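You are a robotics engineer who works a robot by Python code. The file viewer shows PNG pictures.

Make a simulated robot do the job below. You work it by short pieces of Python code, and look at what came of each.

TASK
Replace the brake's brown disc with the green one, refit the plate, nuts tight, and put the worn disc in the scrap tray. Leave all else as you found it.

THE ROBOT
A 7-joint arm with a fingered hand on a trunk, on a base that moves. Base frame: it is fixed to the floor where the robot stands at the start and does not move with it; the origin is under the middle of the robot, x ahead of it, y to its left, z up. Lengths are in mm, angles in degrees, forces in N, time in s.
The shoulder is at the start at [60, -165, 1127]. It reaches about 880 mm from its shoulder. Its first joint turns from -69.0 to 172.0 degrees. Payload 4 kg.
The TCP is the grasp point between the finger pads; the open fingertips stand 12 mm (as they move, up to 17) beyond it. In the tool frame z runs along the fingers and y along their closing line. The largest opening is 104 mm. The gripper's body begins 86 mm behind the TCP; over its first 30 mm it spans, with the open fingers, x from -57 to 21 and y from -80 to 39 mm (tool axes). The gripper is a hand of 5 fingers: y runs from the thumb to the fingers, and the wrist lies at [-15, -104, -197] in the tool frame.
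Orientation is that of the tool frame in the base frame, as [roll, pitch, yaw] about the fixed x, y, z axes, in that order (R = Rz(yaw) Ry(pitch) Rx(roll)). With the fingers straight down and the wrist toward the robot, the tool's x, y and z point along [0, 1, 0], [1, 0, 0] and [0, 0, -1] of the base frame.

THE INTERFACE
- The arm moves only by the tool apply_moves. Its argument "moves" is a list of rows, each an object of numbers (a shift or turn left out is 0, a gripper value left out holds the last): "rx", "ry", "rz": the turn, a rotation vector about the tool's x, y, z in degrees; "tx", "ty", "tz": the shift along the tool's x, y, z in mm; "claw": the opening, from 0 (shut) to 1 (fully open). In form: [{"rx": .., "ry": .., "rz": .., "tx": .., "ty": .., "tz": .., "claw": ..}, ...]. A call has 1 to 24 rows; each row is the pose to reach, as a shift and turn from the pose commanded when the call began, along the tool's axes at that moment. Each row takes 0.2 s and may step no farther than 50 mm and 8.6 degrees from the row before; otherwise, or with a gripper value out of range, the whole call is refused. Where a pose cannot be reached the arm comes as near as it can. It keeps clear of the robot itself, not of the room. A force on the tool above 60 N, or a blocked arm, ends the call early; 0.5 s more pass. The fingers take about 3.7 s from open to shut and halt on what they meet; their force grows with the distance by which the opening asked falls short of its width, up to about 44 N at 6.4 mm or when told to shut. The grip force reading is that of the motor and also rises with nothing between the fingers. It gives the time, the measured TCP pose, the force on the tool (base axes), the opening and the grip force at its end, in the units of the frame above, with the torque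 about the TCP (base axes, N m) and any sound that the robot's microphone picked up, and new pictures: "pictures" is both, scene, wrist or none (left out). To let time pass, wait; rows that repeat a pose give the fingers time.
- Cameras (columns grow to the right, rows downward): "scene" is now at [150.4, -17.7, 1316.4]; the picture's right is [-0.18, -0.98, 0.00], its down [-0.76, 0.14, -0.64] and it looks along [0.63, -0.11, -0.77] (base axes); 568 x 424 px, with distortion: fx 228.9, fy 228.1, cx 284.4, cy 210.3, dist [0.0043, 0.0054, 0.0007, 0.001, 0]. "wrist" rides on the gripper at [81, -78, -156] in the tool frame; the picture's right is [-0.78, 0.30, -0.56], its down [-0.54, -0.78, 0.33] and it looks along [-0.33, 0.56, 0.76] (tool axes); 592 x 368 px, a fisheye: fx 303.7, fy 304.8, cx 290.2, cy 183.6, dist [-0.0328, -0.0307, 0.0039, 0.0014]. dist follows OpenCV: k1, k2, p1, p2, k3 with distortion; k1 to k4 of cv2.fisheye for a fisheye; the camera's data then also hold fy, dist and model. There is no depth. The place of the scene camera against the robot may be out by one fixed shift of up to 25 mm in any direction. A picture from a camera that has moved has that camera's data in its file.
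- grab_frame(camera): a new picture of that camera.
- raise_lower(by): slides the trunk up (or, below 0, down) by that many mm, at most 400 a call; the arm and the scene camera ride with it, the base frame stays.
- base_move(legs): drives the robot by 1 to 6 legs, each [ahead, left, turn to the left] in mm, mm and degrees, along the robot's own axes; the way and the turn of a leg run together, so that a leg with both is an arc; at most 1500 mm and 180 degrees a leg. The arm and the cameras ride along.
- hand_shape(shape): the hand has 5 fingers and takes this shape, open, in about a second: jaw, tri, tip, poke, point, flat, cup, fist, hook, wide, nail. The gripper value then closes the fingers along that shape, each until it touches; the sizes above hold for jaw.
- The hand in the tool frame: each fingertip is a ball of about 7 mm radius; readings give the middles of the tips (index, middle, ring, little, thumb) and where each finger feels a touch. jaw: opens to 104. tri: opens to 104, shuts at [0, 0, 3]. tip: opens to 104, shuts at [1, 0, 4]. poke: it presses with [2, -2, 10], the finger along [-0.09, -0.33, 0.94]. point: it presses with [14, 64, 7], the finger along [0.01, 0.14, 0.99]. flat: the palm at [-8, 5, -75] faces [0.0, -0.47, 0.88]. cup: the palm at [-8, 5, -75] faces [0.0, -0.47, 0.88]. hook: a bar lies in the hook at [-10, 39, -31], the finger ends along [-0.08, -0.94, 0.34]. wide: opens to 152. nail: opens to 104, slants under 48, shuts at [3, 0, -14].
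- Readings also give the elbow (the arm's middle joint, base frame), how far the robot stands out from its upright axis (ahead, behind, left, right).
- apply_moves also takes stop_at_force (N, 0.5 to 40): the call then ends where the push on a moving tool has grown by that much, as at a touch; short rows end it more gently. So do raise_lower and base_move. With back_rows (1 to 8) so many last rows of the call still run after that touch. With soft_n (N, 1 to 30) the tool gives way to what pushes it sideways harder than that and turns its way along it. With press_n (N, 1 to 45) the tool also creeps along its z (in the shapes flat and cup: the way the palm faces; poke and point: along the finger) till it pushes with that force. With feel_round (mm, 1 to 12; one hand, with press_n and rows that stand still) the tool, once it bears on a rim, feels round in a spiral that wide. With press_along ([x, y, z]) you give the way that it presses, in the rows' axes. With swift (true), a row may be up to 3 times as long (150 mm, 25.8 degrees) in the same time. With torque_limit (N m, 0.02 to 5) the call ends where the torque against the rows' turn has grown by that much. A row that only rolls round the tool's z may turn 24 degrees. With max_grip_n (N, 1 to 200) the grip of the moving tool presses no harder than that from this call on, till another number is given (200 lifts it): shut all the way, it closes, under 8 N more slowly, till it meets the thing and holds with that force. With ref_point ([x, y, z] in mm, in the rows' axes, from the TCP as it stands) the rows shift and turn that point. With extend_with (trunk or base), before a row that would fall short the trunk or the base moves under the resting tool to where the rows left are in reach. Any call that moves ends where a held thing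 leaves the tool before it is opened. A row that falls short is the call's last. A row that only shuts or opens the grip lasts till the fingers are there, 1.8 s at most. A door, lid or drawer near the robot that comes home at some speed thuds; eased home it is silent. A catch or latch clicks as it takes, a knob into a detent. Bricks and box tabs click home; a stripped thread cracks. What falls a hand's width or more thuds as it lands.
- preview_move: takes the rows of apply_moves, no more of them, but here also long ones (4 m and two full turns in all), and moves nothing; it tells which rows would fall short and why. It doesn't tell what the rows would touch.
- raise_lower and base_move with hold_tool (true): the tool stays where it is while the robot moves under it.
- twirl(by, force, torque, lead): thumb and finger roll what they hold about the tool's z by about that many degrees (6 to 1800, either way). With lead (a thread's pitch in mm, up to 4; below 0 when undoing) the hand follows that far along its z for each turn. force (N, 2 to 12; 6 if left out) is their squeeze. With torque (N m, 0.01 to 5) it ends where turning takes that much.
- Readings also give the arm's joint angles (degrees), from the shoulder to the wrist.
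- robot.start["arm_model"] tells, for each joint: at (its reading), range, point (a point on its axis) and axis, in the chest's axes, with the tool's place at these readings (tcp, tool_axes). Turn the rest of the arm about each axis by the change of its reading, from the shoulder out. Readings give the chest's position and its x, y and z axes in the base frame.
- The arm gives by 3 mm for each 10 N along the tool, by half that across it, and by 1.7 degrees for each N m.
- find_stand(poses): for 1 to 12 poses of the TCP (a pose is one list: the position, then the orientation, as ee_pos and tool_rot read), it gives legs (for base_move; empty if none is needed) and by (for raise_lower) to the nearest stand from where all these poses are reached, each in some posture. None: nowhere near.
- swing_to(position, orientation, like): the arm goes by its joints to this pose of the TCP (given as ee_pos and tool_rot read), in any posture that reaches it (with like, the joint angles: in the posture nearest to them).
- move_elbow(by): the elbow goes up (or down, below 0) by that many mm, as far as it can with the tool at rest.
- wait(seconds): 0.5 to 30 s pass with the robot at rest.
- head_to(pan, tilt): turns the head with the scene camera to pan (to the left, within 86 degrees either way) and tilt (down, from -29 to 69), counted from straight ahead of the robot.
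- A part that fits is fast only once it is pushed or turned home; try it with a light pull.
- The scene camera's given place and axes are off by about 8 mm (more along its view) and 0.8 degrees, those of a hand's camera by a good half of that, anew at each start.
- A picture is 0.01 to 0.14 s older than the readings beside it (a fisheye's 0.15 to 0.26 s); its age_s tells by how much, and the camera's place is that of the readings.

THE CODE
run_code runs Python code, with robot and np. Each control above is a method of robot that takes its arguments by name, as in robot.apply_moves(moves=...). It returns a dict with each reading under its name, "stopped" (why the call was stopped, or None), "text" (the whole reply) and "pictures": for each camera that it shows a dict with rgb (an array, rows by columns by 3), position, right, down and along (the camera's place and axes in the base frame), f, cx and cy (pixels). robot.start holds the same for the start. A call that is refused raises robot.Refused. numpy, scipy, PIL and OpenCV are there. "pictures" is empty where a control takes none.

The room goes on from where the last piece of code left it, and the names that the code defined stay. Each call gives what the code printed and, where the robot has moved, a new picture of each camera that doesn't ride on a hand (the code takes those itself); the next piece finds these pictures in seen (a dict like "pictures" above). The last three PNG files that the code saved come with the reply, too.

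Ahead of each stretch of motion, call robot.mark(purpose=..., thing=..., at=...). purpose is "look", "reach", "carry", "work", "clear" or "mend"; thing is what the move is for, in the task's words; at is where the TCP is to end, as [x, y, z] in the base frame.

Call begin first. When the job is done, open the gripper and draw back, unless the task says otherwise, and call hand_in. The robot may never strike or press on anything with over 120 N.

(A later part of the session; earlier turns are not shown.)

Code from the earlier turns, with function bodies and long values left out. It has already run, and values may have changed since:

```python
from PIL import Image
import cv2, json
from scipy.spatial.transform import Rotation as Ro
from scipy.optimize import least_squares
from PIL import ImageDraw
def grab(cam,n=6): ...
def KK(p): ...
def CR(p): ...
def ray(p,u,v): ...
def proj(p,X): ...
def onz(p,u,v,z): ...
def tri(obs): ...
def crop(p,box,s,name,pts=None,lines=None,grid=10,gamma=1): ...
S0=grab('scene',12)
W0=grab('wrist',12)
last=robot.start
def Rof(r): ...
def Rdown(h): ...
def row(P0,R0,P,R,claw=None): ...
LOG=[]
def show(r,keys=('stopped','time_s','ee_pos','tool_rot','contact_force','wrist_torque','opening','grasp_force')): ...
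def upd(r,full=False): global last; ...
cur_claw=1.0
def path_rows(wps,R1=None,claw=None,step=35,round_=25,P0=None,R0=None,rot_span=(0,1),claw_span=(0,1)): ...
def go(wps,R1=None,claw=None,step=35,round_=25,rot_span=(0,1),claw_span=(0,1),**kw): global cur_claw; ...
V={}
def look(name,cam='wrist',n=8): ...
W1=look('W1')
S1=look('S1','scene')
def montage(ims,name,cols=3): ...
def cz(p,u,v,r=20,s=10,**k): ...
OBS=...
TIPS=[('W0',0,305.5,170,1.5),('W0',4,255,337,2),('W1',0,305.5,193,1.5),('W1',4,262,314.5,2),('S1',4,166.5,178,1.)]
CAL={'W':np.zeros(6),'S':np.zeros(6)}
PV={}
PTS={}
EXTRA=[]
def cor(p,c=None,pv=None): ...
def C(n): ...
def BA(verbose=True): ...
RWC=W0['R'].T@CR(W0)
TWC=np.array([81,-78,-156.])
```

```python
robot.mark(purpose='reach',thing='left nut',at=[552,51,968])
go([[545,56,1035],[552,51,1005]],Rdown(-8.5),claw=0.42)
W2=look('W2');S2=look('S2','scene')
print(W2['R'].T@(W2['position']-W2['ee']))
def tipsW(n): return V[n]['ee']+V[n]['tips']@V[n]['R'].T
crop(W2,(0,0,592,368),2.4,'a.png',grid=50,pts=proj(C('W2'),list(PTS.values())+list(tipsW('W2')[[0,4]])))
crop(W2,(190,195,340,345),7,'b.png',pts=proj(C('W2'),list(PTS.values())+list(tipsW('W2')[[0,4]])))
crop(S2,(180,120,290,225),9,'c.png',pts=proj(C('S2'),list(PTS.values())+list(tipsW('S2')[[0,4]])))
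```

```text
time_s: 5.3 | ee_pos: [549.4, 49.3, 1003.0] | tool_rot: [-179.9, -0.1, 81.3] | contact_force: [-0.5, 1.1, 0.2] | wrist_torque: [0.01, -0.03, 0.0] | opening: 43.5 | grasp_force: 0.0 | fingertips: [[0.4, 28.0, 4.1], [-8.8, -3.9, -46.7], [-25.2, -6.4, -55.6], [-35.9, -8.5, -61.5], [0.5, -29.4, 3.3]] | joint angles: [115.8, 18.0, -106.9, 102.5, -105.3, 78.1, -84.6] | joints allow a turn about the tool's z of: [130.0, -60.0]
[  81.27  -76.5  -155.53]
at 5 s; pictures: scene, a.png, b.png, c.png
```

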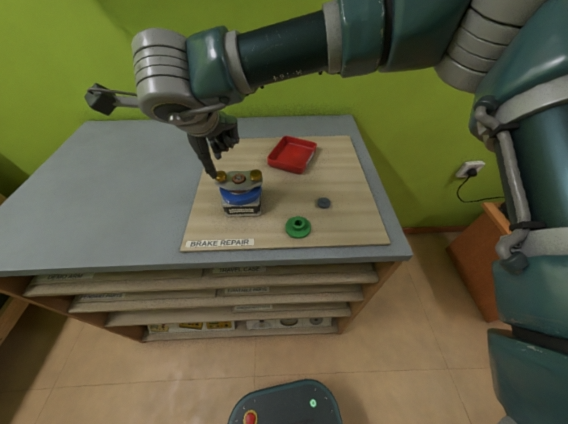

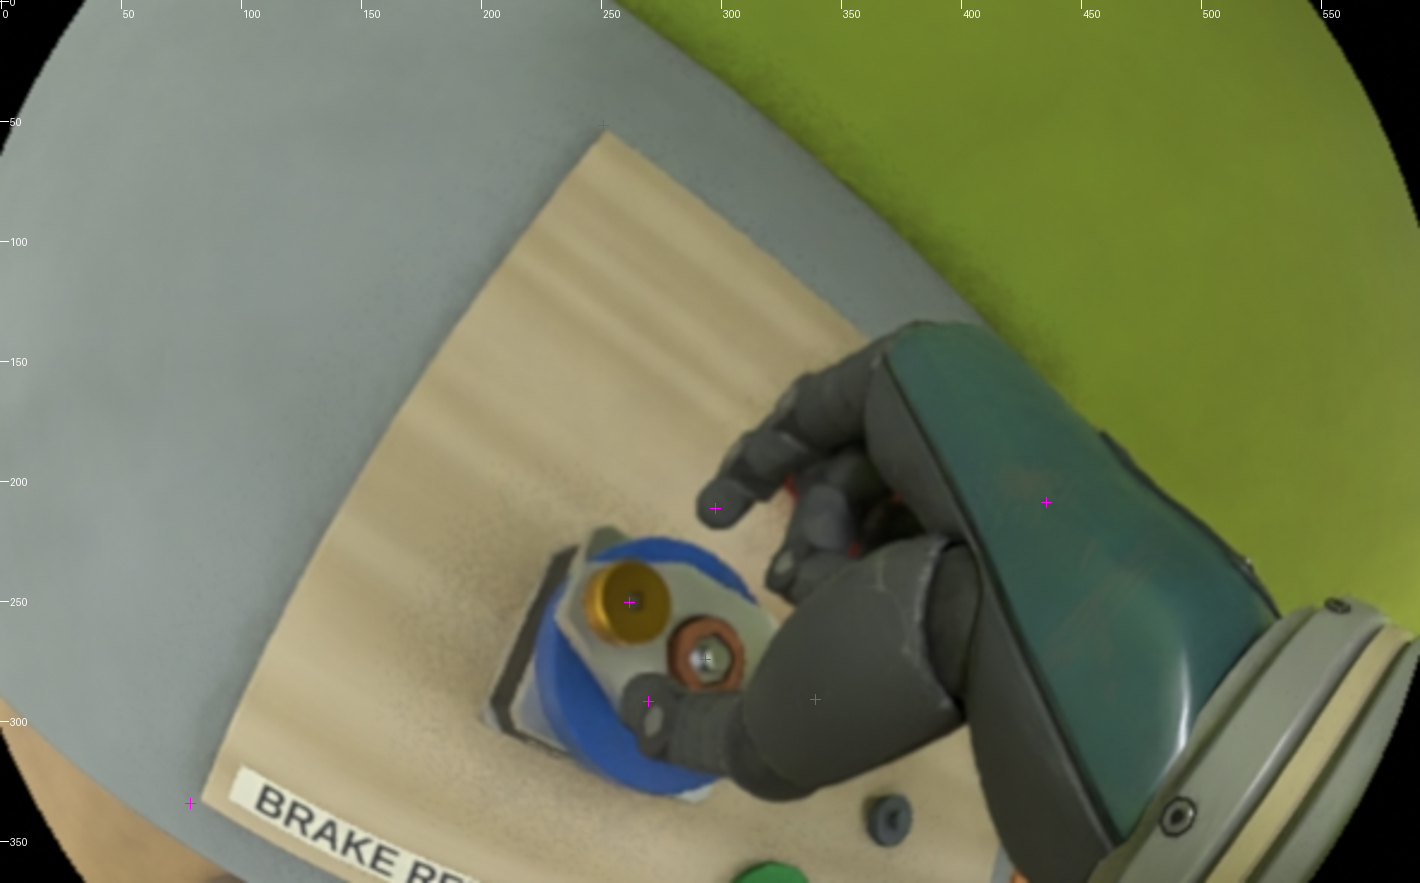

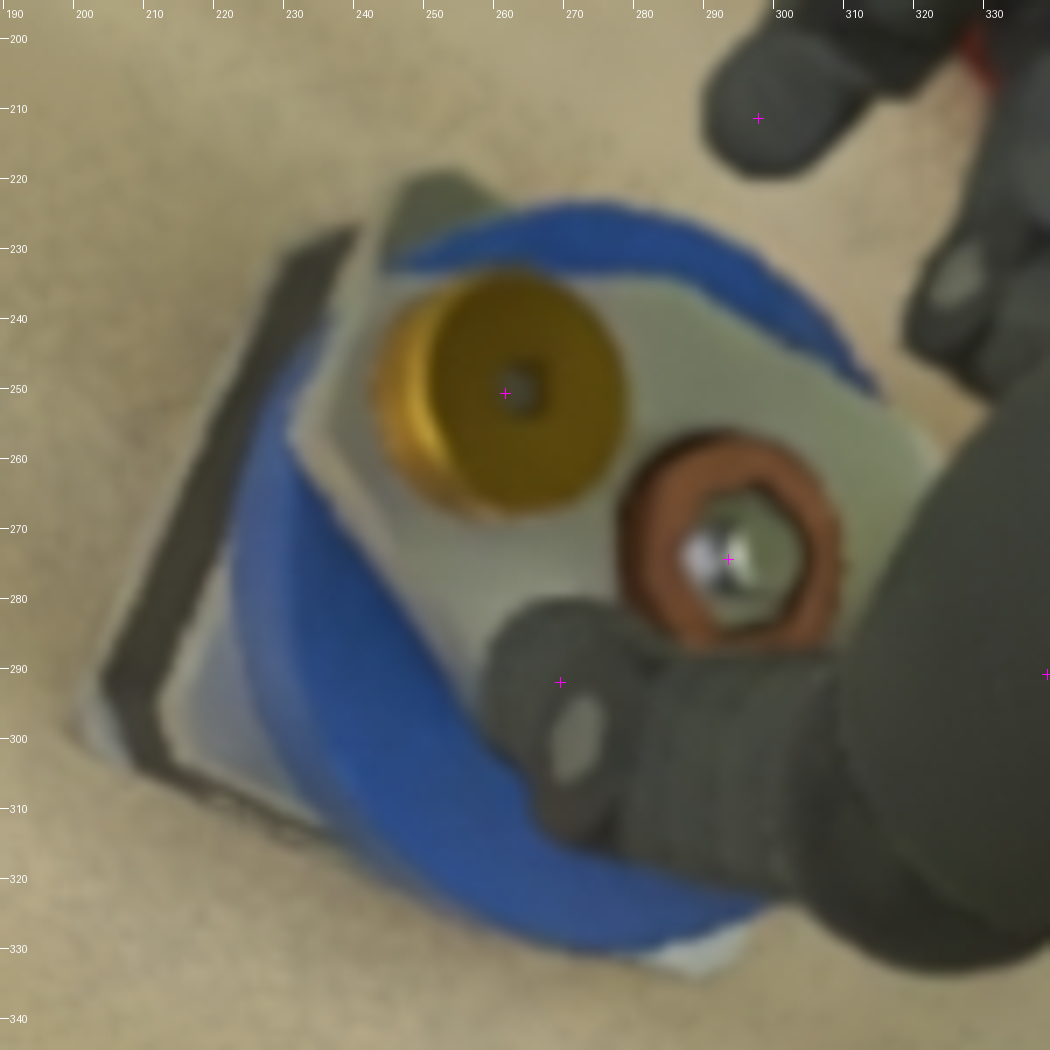

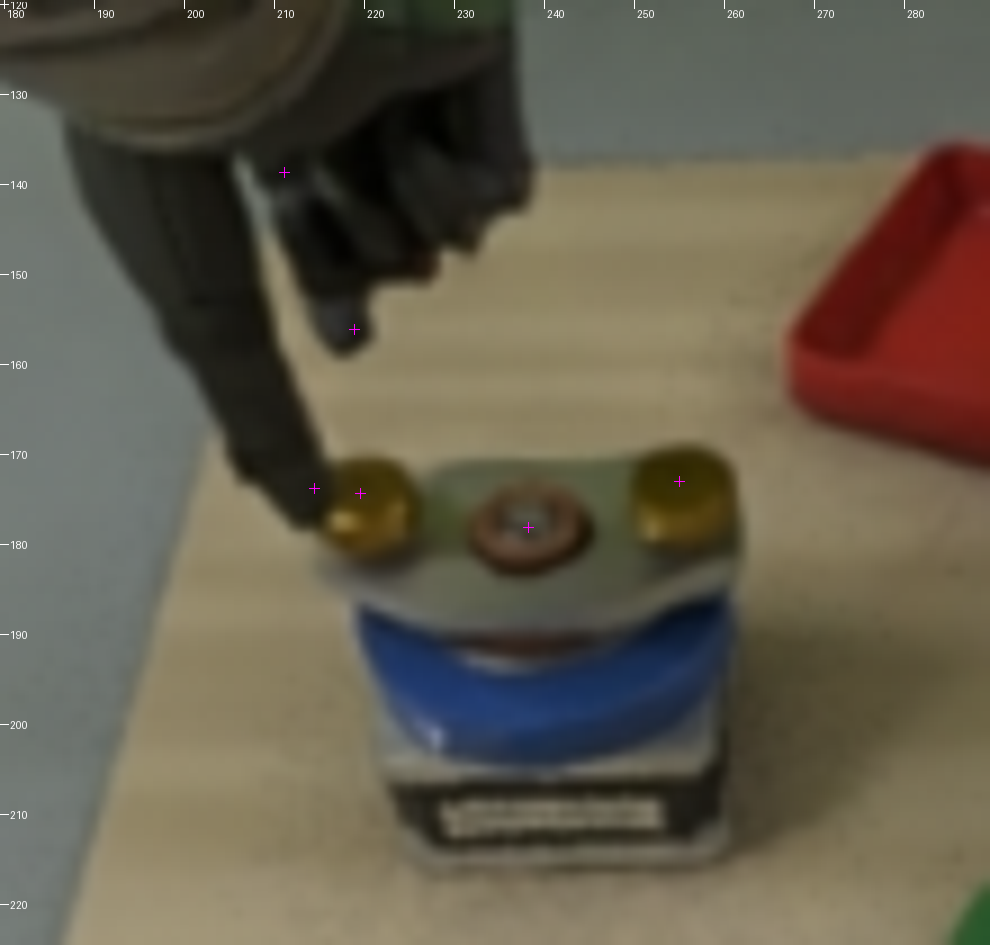

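```python
for l in LOG: print(l['ee_pos'],l['robot x, y, heading'],l['chest position'],l['chest axes'][0])
montage([cz(W2,86,332,10,20,grid=5),cz(W2,252,55,10,20,grid=5),cz(S2,182,250,10,20,grid=5),cz(S2,389,243,10,20,grid=5),cz(S2,217,155,10,20,grid=5,gamma=.6),cz(S2,213,174,10,20,grid=5,gamma=.6)],'a.png')
def shift(a,b,box):
    g=lambda p:cv2.cvtColor(p['rgb'],cv2.COLOR_RGB2GRAY)[box[1]:box[3],box[0]:box[2]].astype(np.float32)
    M=np.eye(2,3,dtype=np.float32);_,M=cv2.findTransformECC(g(a),g(b),M,cv2.MOTION_TRANSLATION);return M[:,2]
for s in (S1,S2): print(shift(S0,s,(175,195,400,262)),s['position'],proj(s,[500,0,880])-proj(S0,[500,0,880]))
```

```text
[319.2, 212.9, 1185.2] [1.4, -0.7, -0.0] [0.6, -0.2, 1128.0] [1.0, 0.0, -0.0018]
[484.9, 99.7, 1076.4] [1.4, -0.7, -0.0] [3.3, -1.3, 1127.1] [1.0, 0.0, -0.0025]
[549.4, 49.3, 1003.0] [1.4, -0.7, -0.0] [3.5, -1.9, 1126.2] [1.0, 0.0, -0.0028]
[-0.22  0.25] [ 151.2  -18.7 1316.6] [[-0.25  0.2 ]]
[-0.41  0.14] [ 151.6  -19.1 1315.3] [[-0.4  -0.04]]
at 5 s; pictures: a.png
```

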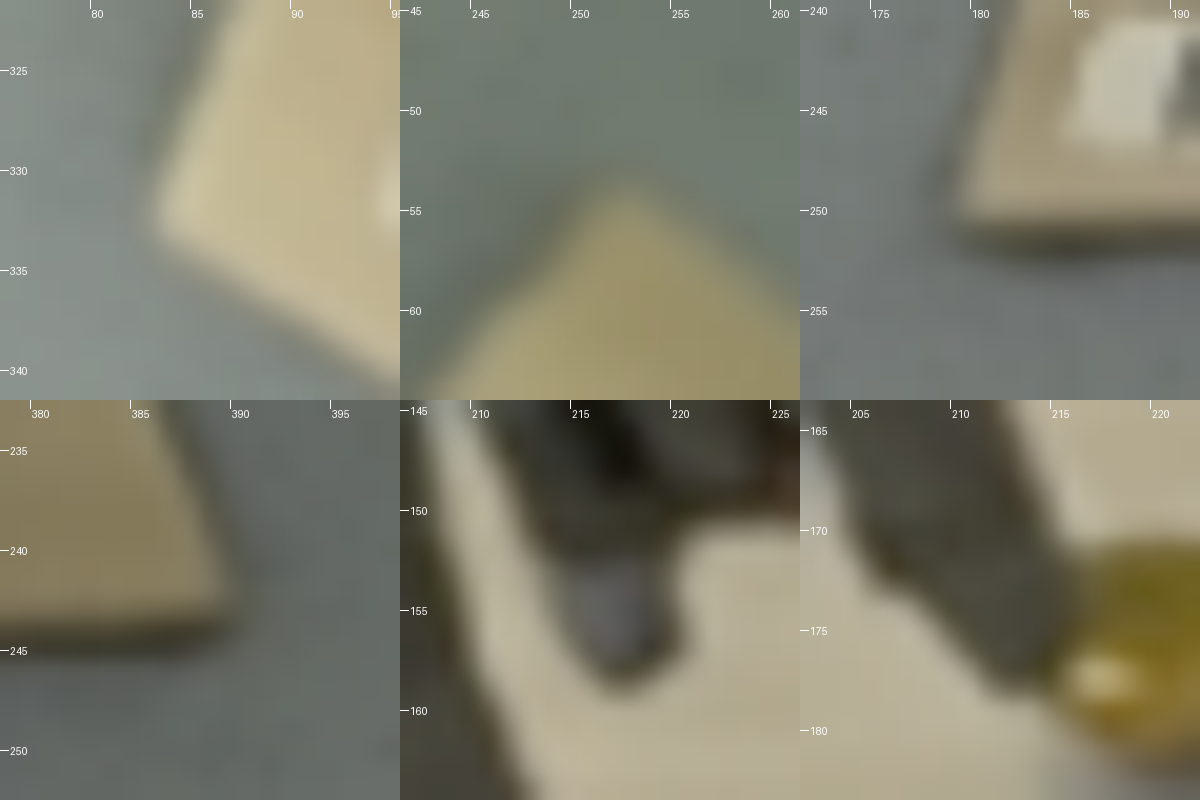

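```python
OBS+=[('W2','NL',82.8,332.8,.6),('W2','FL',252.7,53,.6),('W2','nutL',264.7,250.2,.5),('W2','hub',295.3,273.8,.6),
('S2','NL',179.3,250.4,.5),('S2','NR',389.9,243.3,.5),('S2','hub',238.4,177.8,.5)]
TIPS+=[('W2',0,299.5,210.5,1.),('W2',4,270.5,292,1.5),('S2',0,217.5,155.3,.7),('S2',4,212.5,173.5,.8)]
BA()
print(np.linalg.norm(PTS['NL']-PTS['NR']),np.linalg.norm(PTS['NL']-PTS['FL']),np.linalg.norm(PTS['nutL']-PTS['nutR']))
def circ(c,r,n=48,a0=0): 
    a=np.radians(a0)+np.linspace(0,2*np.pi,n+1);return np.array(c,float)+np.c_[r*np.cos(a),r*np.sin(a),0*a]
def ov(n,box,s,name,curves,pts=None,**k):
    c=C(n);return crop(V[n],box,s,name,lines=[proj(c,L) for L in curves],pts=None if pts is None else proj(c,pts),**k)
Z=np.array([0,0,1.])
cv=[circ(PTS['nutL'],12),circ(PTS['nutL']-12*Z,12),circ(PTS['hub'],13),circ(PTS['nutR'],12),circ(PTS['nutR']-12*Z,12)]
ov('W2',(220,215,330,315),9,'a.png',cv)
montage([ov('W1',(255,195,335,275),7,None,cv),ov('S0',(205,155,270,220),9,None,cv)],'b.png',2)
```

```text
cost 14.922321517025994 W [-0.28 -4.16  6.71 -0.13 -0.16 -0.26] S [ 0.22  2.21  9.46 -0.54  0.5   0.7 ]
FL [857.56  93.77 864.88] +- [3.22 1.64 1.8 ]
FR [ 786.75 -363.61  864.85] +- [3.42 3.15 1.8 ]
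NL [440.16 158.46 864.85] +- [1.23 1.02 1.76]
NR [ 369.37 -298.94  864.89] +- [1.95 2.95 1.8 ]
hub [549.14   9.94 952.6 ] +- [0.96 0.96 1.48]
nutL [554.56  48.09 966.03] +- [0.95 0.92 1.6 ]
nutR [543.53 -28.53 966.01] +- [1.39 1.37 1.6 ]
res ('S1', 4, array([-0.14, -1.56]))
res ('W0', 0, array([0.05, 1.57]))
res ('W0', 4, array([1.47, 0.84]))
res ('W1', 4, array([ 1.67, -0.35]))
res ('W2', 0, array([-1.27,  0.31]))
res ('W2', 4, array([-0.07, -1.24]))
462.8503248328691 422.38078777486663 77.41173310928569
at 5 s; pictures: a.png, b.png
```

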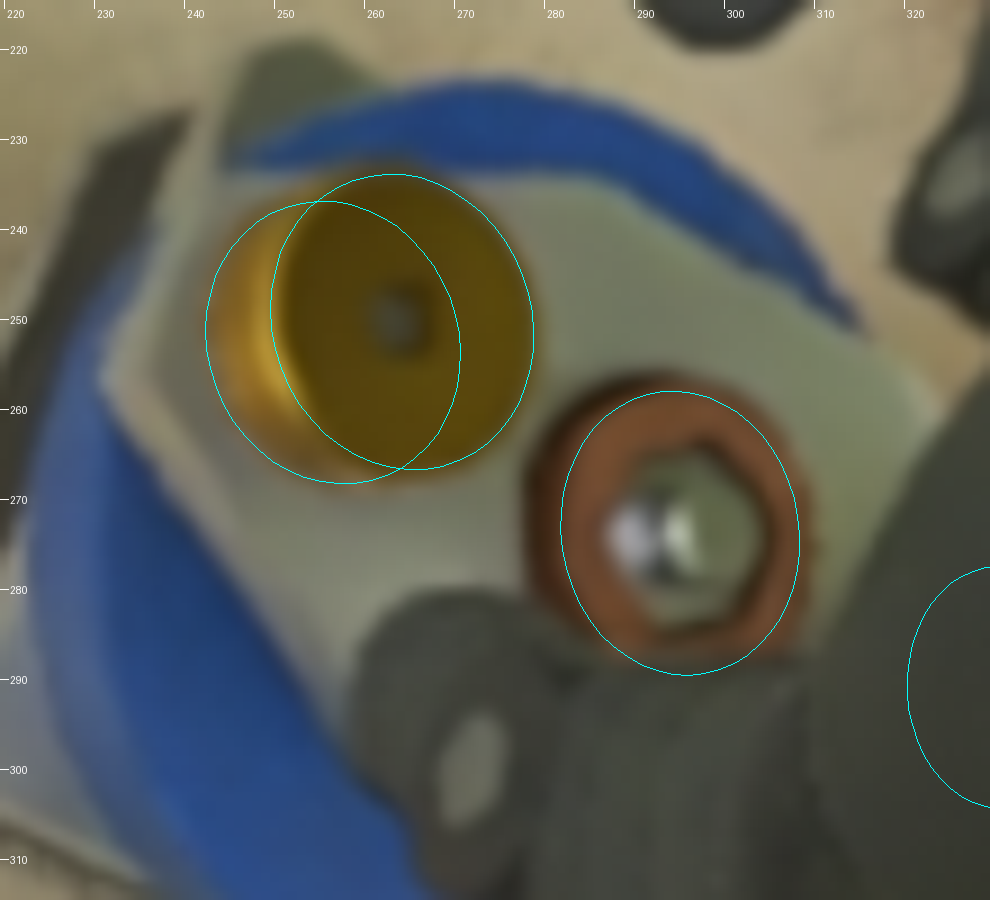

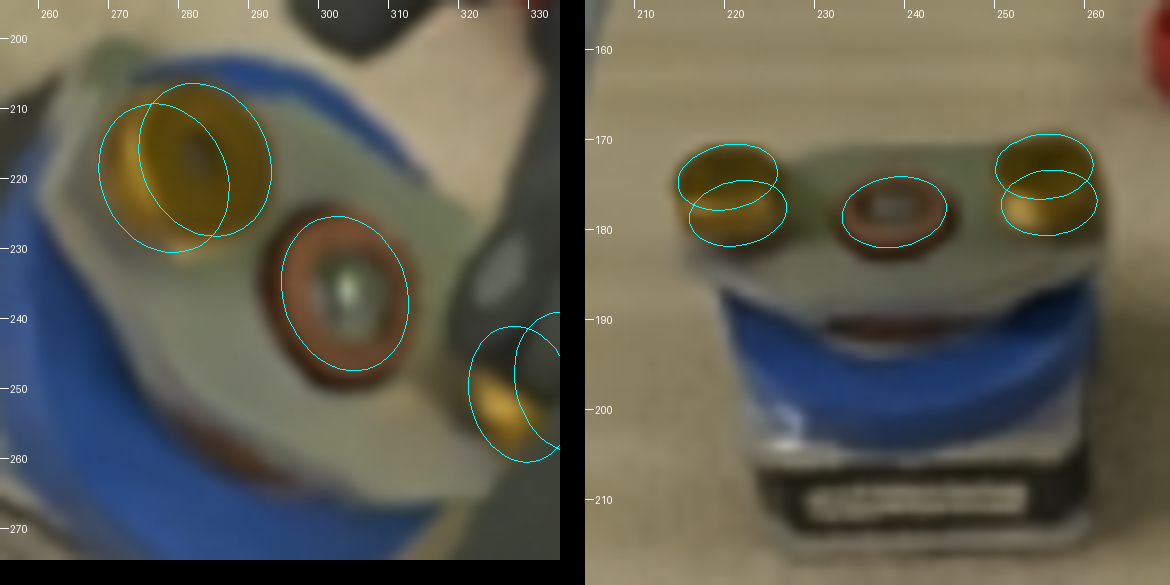

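```python
def toolpose(n):
    pv=PV.get(n,np.zeros(6));Rt=Ro.from_rotvec(pv[3:],degrees=True).as_matrix()@CR(V[n])@RWC.T
    return V[n]['position']+pv[:3]-Rt@TWC,Rt
for n in ('W0','W1','W2'): print(n,toolpose(n)[0],V[n]['ee'],PV[n],Ro.from_matrix(toolpose(n)[1]).as_euler('xyz',degrees=True))
CMD=[toolpose('W2')[0].copy(),Rdown(-8.6)]
def go(wps,R1=None,claw=None,step=35,round_=25,rot_span=(0,1),claw_span=(0,1),**kw):
    global cur_claw
    if np.ndim(wps[0])==0: wps=[wps]
    rows=path_rows(wps,R1,claw,step,round_,P0=CMD[0],R0=CMD[1],rot_span=rot_span,claw_span=claw_span)
    r=robot.apply_moves(moves=rows,**kw)
    if claw is not None: cur_claw=claw
    upd(r)
    if r['stopped']: sync()
    else:
        CMD[0]=np.array(wps[-1],float)
        if R1 is not None: CMD[1]=R1
        print('   reading - aim',np.array(r['ee_pos'])-CMD[0])
    return r
def sync(): CMD[0]=np.array(last['ee_pos'],float);CMD[1]=Rof(last)
robot.mark(purpose='reach',thing='left nut',at=[555,47.5,964])
go([555,47.5,964],step=12,stop_at_force=6)
W3=look('W3');S3=look('S3','scene')
ov('W3',(220,185,370,325),7,'a.png',cv,pts=tipsW('W3')[[0,4]])
ov('S3',(190,140,280,220),10,'b.png',cv,pts=tipsW('S3')[[0,4]])
def chk(n,names,r=10,s=20):
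    uv=proj(C(n),[PTS[k] for k in names]);return [cz(V[n],*q,r,s,grid=5,pts=[q]) for q in uv]
montage(chk('W3',['NL','FL']),'c.png',2)
```

```text
W0 [ 319.19  212.42 1184.04] [ 319.   213.  1185.3] [-0.17  0.02 -0.08  0.02  0.05 -0.02] [-179.85   -0.12   89.98]
W1 [ 483.73   99.62 1075.41] [ 484.9   99.7 1076.4] [ 0.48 -0.52  0.21 -0.09 -0.08 -0.01] [-179.92   -0.07   81.29]
W2 [ 550.25   49.84 1002.32] [ 549.4   49.3 1003. ] [-0.13  0.4   0.08  0.05  0.02  0.03] [-179.73   -0.14   81.24]
time_s: 7.2 | ee_pos: [556.4, 47.6, 966.1] | tool_rot: [-179.9, -0.1, 81.3] | contact_force: [0.2, -0.1, -0.6] | wrist_torque: [-0.02, 0.01, -0.04] | opening: 43.5 | grasp_force: 0.1 | fingertips: [[0.4, 28.0, 4.1], [-8.8, -3.9, -46.7], [-25.2, -6.4, -55.6], [-35.9, -8.5, -61.5], [0.5, -29.4, 3.3]] | joint angles: [112.3, 17.7, -109.4, 102.7, -109.7, 75.9, -82.2] | joints allow a turn about the tool's z of: [290.0, -60.0]
   reading - aim [1.4 0.1 2.1]
at 7 s; pictures: scene, a.png, b.png, c.png
```

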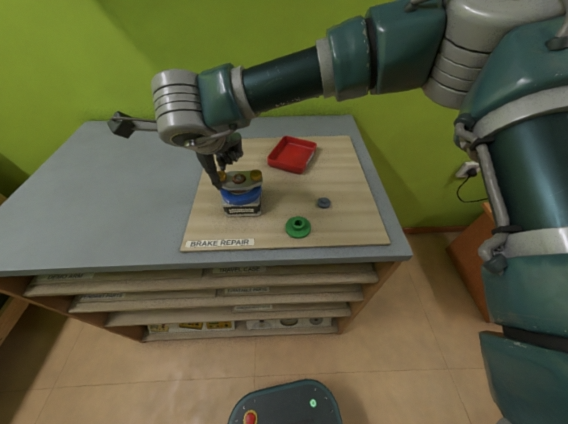

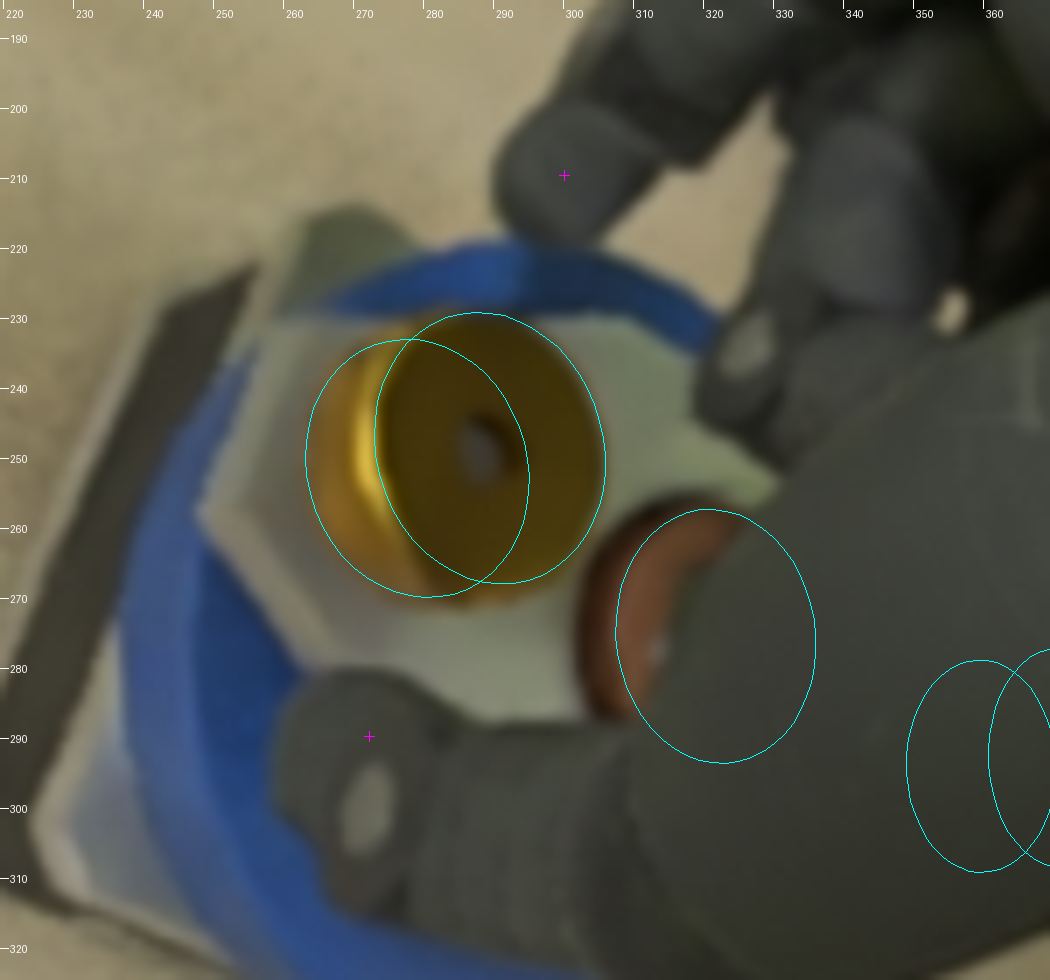

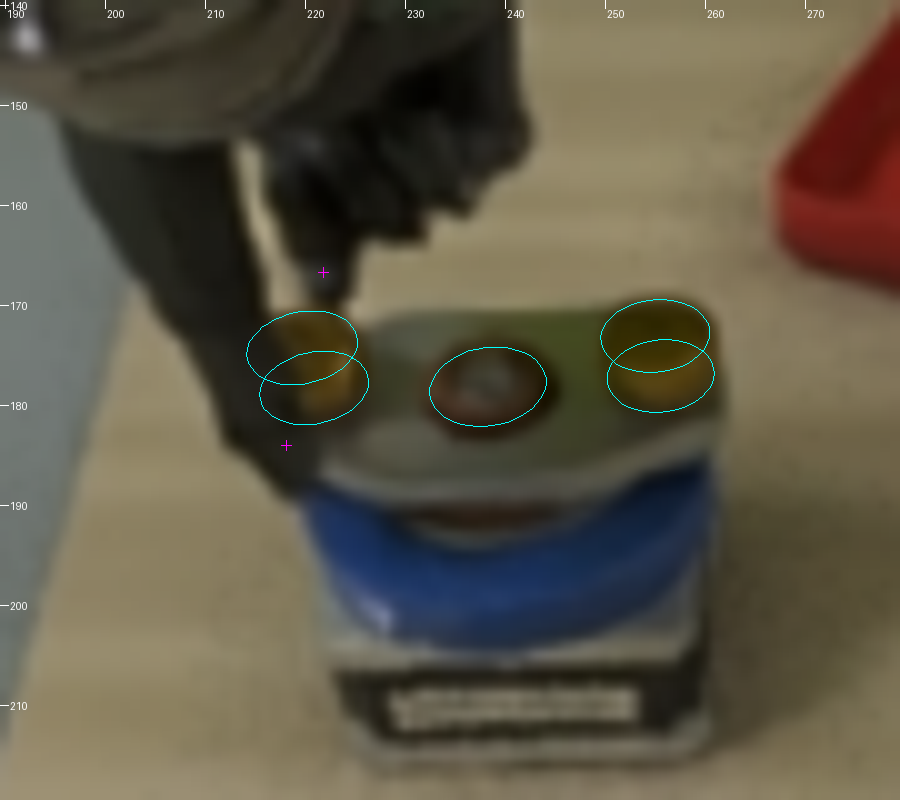

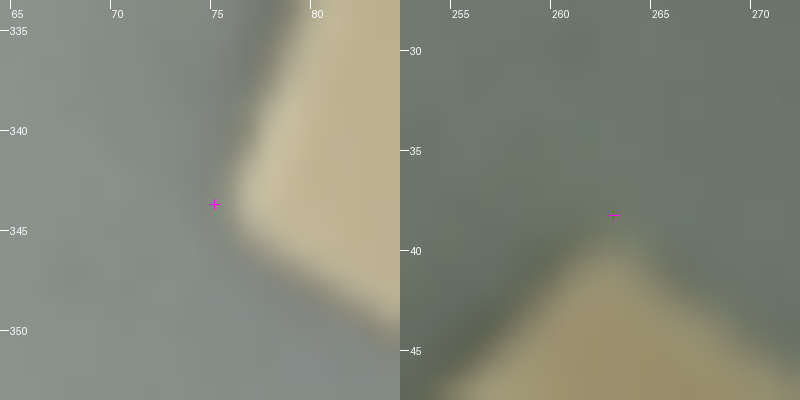

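```python
OBS+=[('W3','NL',75.7,345,.6),('W3','FL',263,39.2,.6),('W3','nutL',289.6,249,.5)]
TIPS+=[('S3',4,217.3,185,1.)]
BA()
P,R=toolpose('W3');print(P,PV['W3'],R.T@(PTS['nutL']-P))
```

```text
cost 16.60849628674055 W [-0.26 -4.43  6.48 -0.19 -0.15 -0.25] S [ 0.54  2.05  8.87 -0.57  0.51  0.74]
FL [856.67  93.5  865.05] +- [2.82 1.51 1.58]
FR [ 785.59 -363.95  865.04] +- [3.   2.9  1.58]
NL [439.76 158.36 865.04] +- [1.12 0.96 1.54]
NR [ 368.68 -299.13  865.08] +- [1.8  2.75 1.58]
hub [549.03   9.7  952.43] +- [0.87 0.9  1.39]
nutL [554.56  47.98 965.75] +- [0.82 0.87 1.47]
nutR [543.35 -28.88 965.73] +- [1.34 1.3  1.48]
res ('S1', 4, array([-0.22, -1.48]))
res ('W0', 0, array([-0.04,  1.67]))
res ('W0', 4, array([1.49, 0.77]))
res ('W1', 4, array([ 1.67, -0.39]))
res ('W2', 0, array([-1.35,  0.39]))
res ('W2', 4, array([-0.09, -1.24]))
[555.99  48.05 964.97] [ 0.18  0.06  0.16  0.01 -0.04 -0.01] [-0.28 -1.41 -0.77]
at 7 s; pictures: none, as the robot has not moved
```

```python
robot.mark(purpose='work',thing='left nut',at=[555,47.5,967])
upd(robot.twirl(by=-720,force=9,lead=-1.0),True)
W4=look('W4')
ov('W4',(220,185,370,325),7,'a.png',cv,pts=tipsW('W4')[[0,4]])
```

```text
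time_s: 61.1
ee_pos: [555.3, 48.8, 968.1]
tool_rot: [179.4, 1.0, 82.4]
contact_force: [0.5, 0.3, -0.3]
mean force: [0.14, 0.17, -0.05]
wrist_torque: [-0.03, 0.01, 0.01]
opening: 30.7
grasp_force: 0.0
shape: tip
fingertips: [[-0.3, 23.8, 4.7], [-8.8, -3.6, -49.5], [-25.4, -6.5, -57.4], [-36.3, -7.0, -62.4], [0.5, -24.1, 2.4]]
joint angles: [126.3, 10.4, -125.6, 102.7, -99.5, 61.0, -79.1]
elbow: [338.4, -211.6, 1317.8]
trunk travel left (down, up): [-621.0, 289.0]
robot x, y, heading: [1.4, -0.7, -0.0]
stands out: [603.0, 240.0, 240.0, 279.0]
chest position: [3.4, -1.8, 1126.2]
chest axes: [[1.0, 0.0, -0.0028], [0.0, 1.0, 0.0011], [0.0028, -0.0011, 1.0]]
head pan, tilt: [-10.1, 50.3]
fingers rolled: -720.0
strokes: 5
at 61 s; pictures: scene, a.png
```

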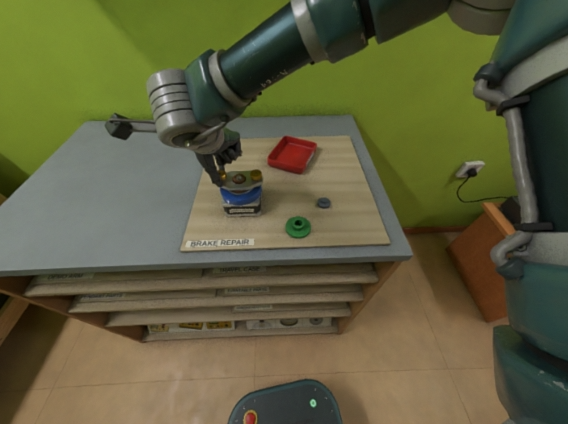

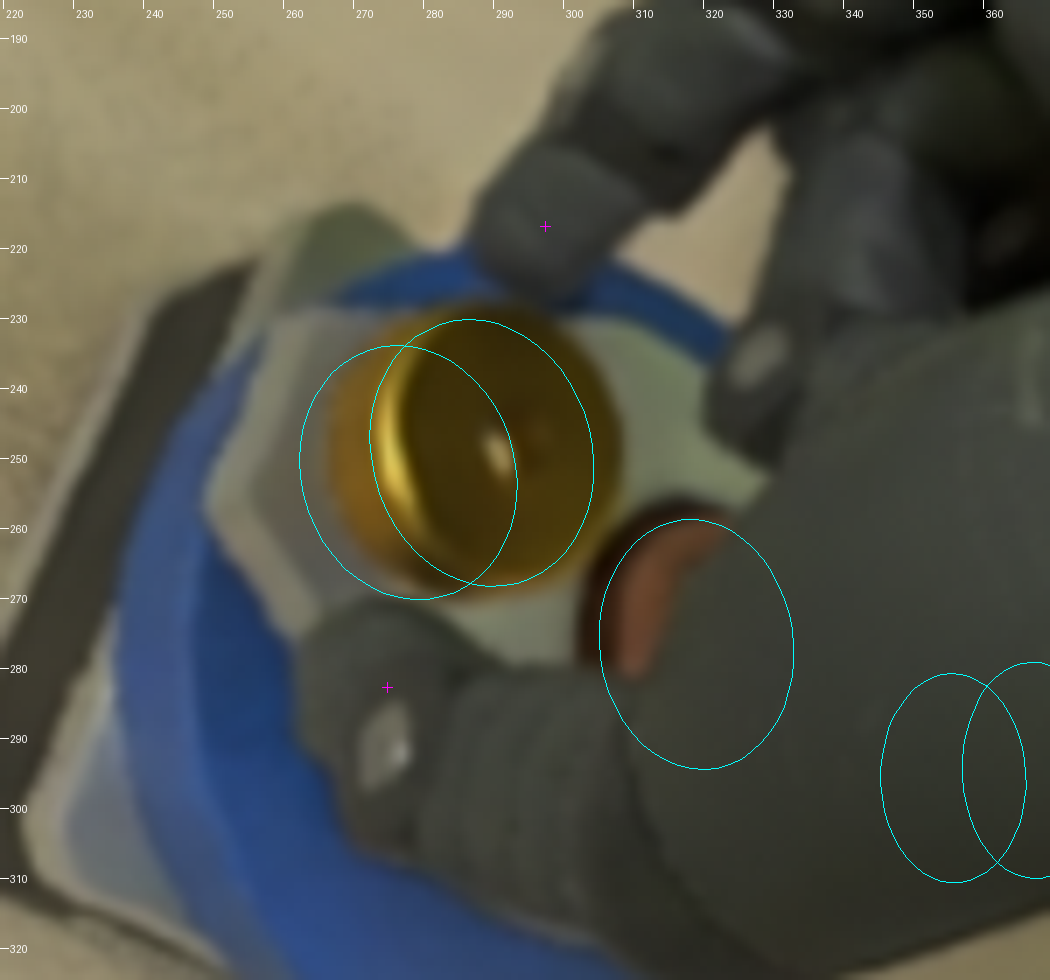

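```python
def rect(n,c,half,res=0.1,h=0,cam=None):
    # top view on the plane z=c[2]; picture up = heading h, picture right = to the right of it
    cam=C(n) if cam is None else cam;N=int(2*half/res);g=(np.arange(N)-(N-1)/2)*res
    a=np.array([np.cos(np.radians(h)),np.sin(np.radians(h)),0]);b=np.array([a[1],-a[0],0])
    X=np.array(c,float)+(-g[:,None,None])*a+g[None,:,None]*b
    uv=proj(cam,X.reshape(-1,3)).reshape(N,N,2).astype(np.float32)
    return cv2.remap(V[n]['rgb'],uv[...,0],uv[...,1],cv2.INTER_CUBIC)
def rectim(n,c,half,res=0.1,h=0,circles=(),polys=(),gamma=.8,tick=10,cam=None):
    im=Image.fromarray((255*(rect(n,c,half,res,h,cam)/255.)**gamma).astype(np.uint8));d=ImageDraw.Draw(im);m=im.width/2
    a=np.array([np.cos(np.radians(h)),np.sin(np.radians(h))]);b=np.array([a[1],-a[0]])
    T=lambda X:(m+(np.array(X)[:2]-np.array(c)[:2])@b/res,m-(np.array(X)[:2]-np.array(c)[:2])@a/res)
    for k in np.arange(-(half//tick)*tick,half,tick):
        d.line([m+k/res,0,m+k/res,8],fill='white');d.text((m+k/res+2,8),'%d'%k,fill='white')
        d.line([0,m-k/res,8,m-k/res],fill='white');d.text((10,m-k/res-5),'%d'%k,fill='white')
    for cc,r in circles:
        x,y=T(cc);d.ellipse([x-r/res,y-r/res,x+r/res,y+r/res],outline='cyan')
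    for L in polys: d.line([T(q) for q in L],fill='cyan')
    d.text((im.width-40,im.height-14),n,fill='white')
    return im
c=PTS['hub'].copy();c[2]=950
montage([rectim(n,c,62,.2,-8.3) for n in ('W1','W2','W3','W4')],'a.png',2)
montage(chk('W4',['NL','FL']),'c.png',2)
montage([rectim('W3',PTS['nutL'],22,.08,circles=[(PTS['nutL'],12)]),rectim('W4',PTS['nutL']+2.5*Z,22,.08,circles=[(PTS['nutL'],12)])],'b.png',2)
```

```text
at 61 s; pictures: a.png, c.png, b.png
```

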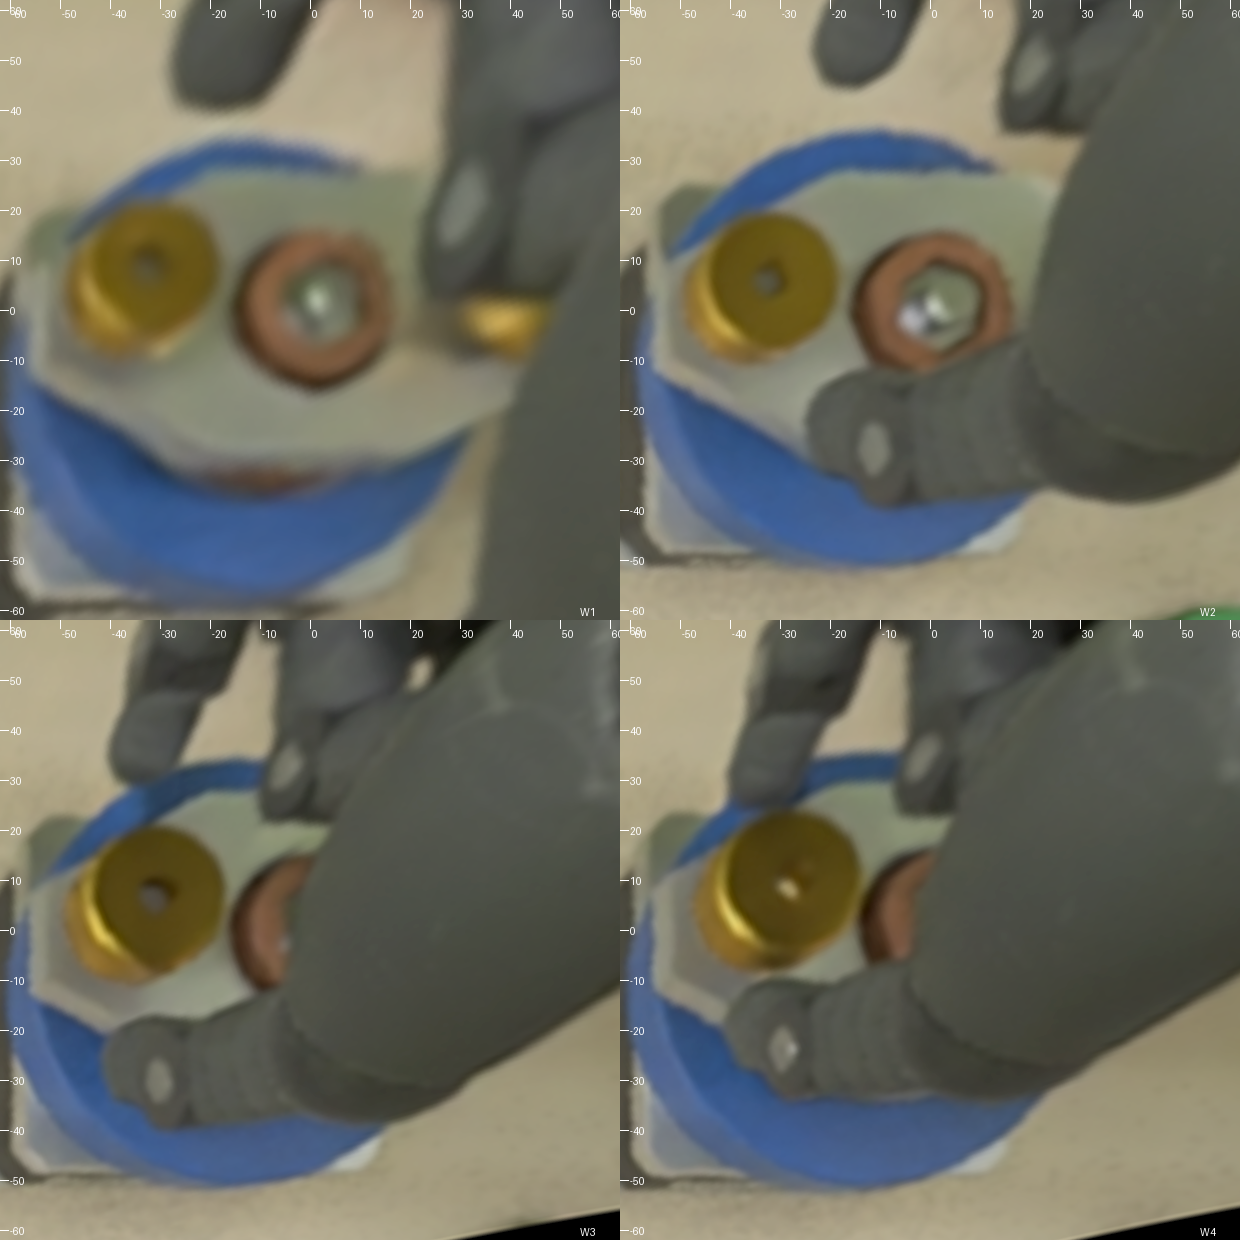

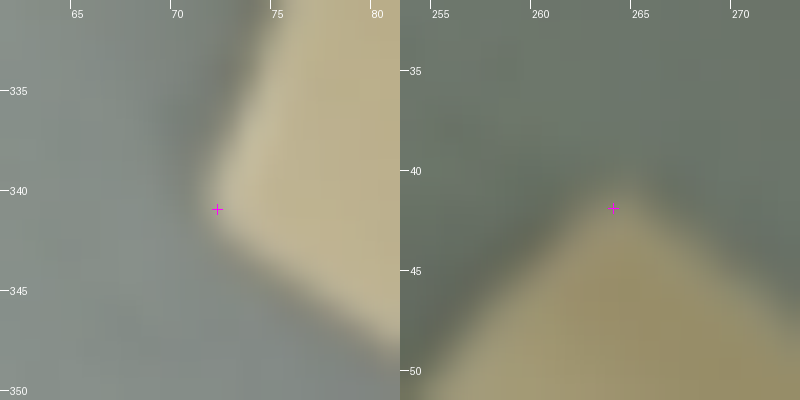

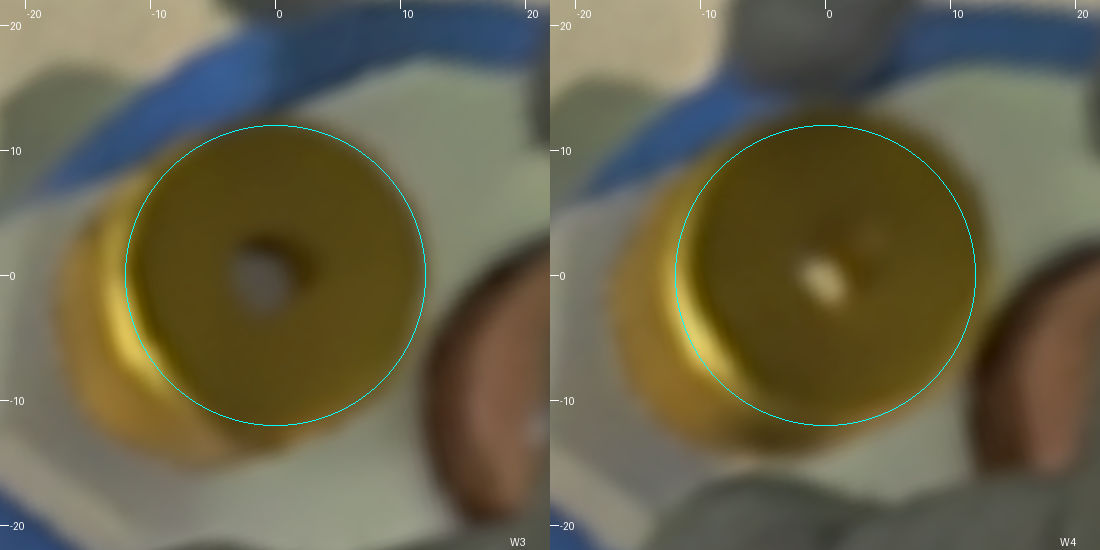

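```python
def track(n0,n1,X,half=7,search=5,res=.25,X1=None):
    # where does the flat patch round X in view n0 show in view n1; returns pixel in n1, shift in mm, score
    X1=X if X1 is None else X1
    A=rect(n0,X,half,res).astype(np.float32);B=rect(n1,X1,half+search,res).astype(np.float32)
    m=cv2.matchTemplate(B,A,cv2.TM_CCOEFF_NORMED);_,sc,_,(x,y)=cv2.minMaxLoc(m);c=(m.shape[0]-1)/2
    d=np.array([-(y-c)*res,-(x-c)*res,0]);return proj(C(n1),np.array(X1)+d)[0],d,round(sc,3)
c3=C('W3')
for n,uv,z in [('motor near-left',(225,303),905),('motor far-left',(267,215),905),('blue/motor near',(297,338),912),('blue top',(283,221),925),('plate corner',(248,257),950),('plate far',(310,230),950),('hub edge',(305,266),950),('nut edge',(267,245),960)]:
    X=onz(c3,*uv,z);print(n,X,track('W3','W4',X))
montage([crop(V[n],(190,190,350,360),4,None,grid=20) for n in ('W3','W4')],'a.png',2)
```

```text
motor near-left [517.58  56.82 905.  ] (array([223.62, 302.62]), array([-0.25, -0.75,  0.  ]), 0.971)
motor far-left [597.82  39.74 905.  ] (array([267.  , 214.64]), array([ 1.75, -1.  ,  0.  ]), 0.996)
blue/motor near [503.29  -7.26 912.  ] (array([291.94, 338.24]), array([-0.25,  1.25,  0.  ]), 0.993)
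blue top [589.31  34.48 925.  ] (array([279.8 , 220.97]), array([0.25, 1.75, 0.  ]), 0.925)
plate corner [545.32  66.74 950.  ] (array([248.29, 255.83]), array([ 0.5, -0.5,  0. ]), 0.982)
plate far [579.52  24.99 950.  ] (array([312.26, 231.45]), array([ 1.25, -3.5 ,  0.  ]), 0.95)
hub edge [552.71  23.96 950.  ] (array([306.19, 264.94]), array([ 2. , -2.5,  0. ]), 0.938)
nut edge [553.77  60.78 960.  ] (array([270.47, 243.57]), array([ 1.75, -2.5 ,  0.  ]), 0.961)
at 61 s; pictures: a.png
```

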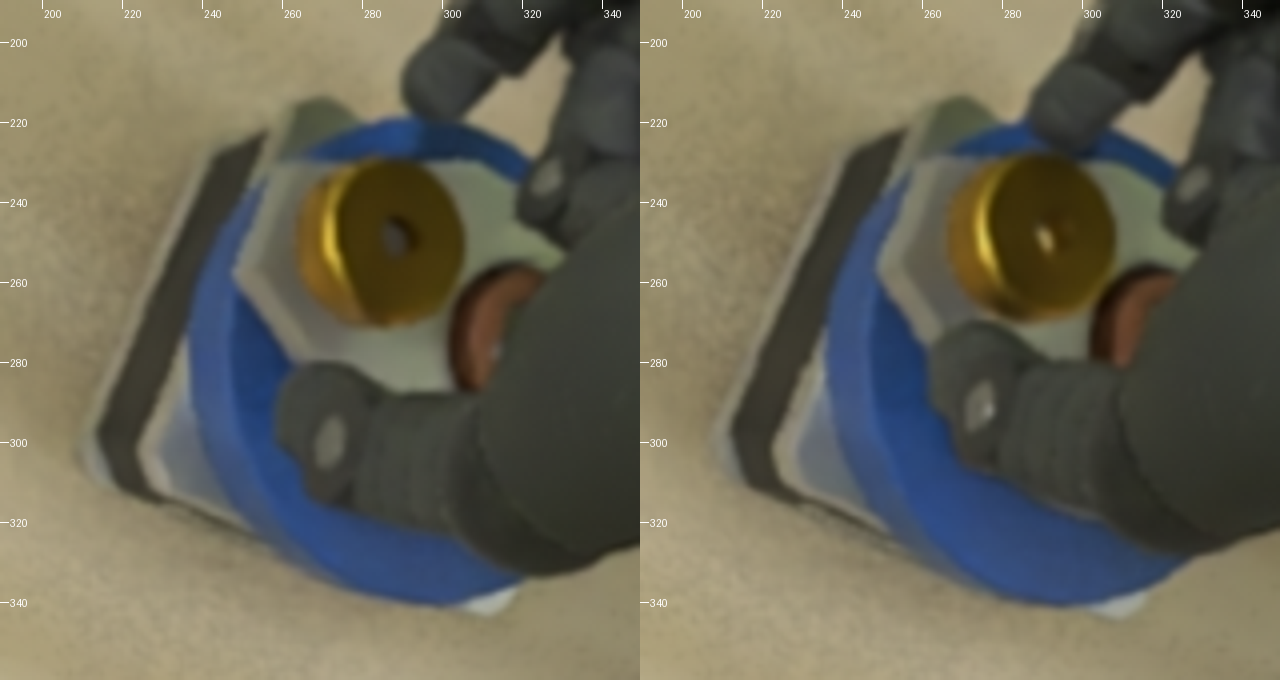

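```python
robot.mark(purpose='work',thing='left nut',at=[555,48,975])
upd(robot.twirl(by=-1800,force=7,lead=-1.25),True)
W5=look('W5');S5=look('S5','scene')
montage([crop(V[n],(190,190,350,360),4,None,grid=20) for n in ('W4','W5')],'a.png',2)
ov('S5',(190,140,280,220),10,'b.png',cv)
```

```text
time_s: 113.3
ee_pos: [554.8, 46.5, 977.3]
tool_rot: [179.6, 1.8, 124.0]
contact_force: [0.2, -0.3, 0.0]
wrist_torque: [-0.01, 0.02, -0.03]
opening: 17.8
grasp_force: 6.6
shape: tip
fingertips: [[0.3, 16.4, 4.1], [-8.2, -2.2, -59.2], [-24.9, -4.0, -65.2], [-36.4, -6.6, -70.6], [0.5, -18.6, 3.1]]
touch: [[0.8, 12.4, 3.4], -, -, -, [1.3, -13.8, 3.2]]
joint angles: [126.5, 21.0, -127.4, 104.2, -93.9, 35.8, -126.6]
elbow: [329.3, -272.1, 1308.5]
trunk travel left (down, up): [-621.0, 289.0]
robot x, y, heading: [1.4, -0.7, -0.0]
stands out: [607.0, 240.0, 240.0, 347.0]
chest position: [3.5, -2.3, 1126.2]
chest axes: [[1.0, 0.0, -0.0028], [0.0, 1.0, 0.0016], [0.0028, -0.0016, 1.0]]
head pan, tilt: [-10.1, 50.3]
fingers rolled: -760.0
strokes: 5
stopped: it has come off its thread and is still held
at 113 s; pictures: scene, a.png, b.png
```

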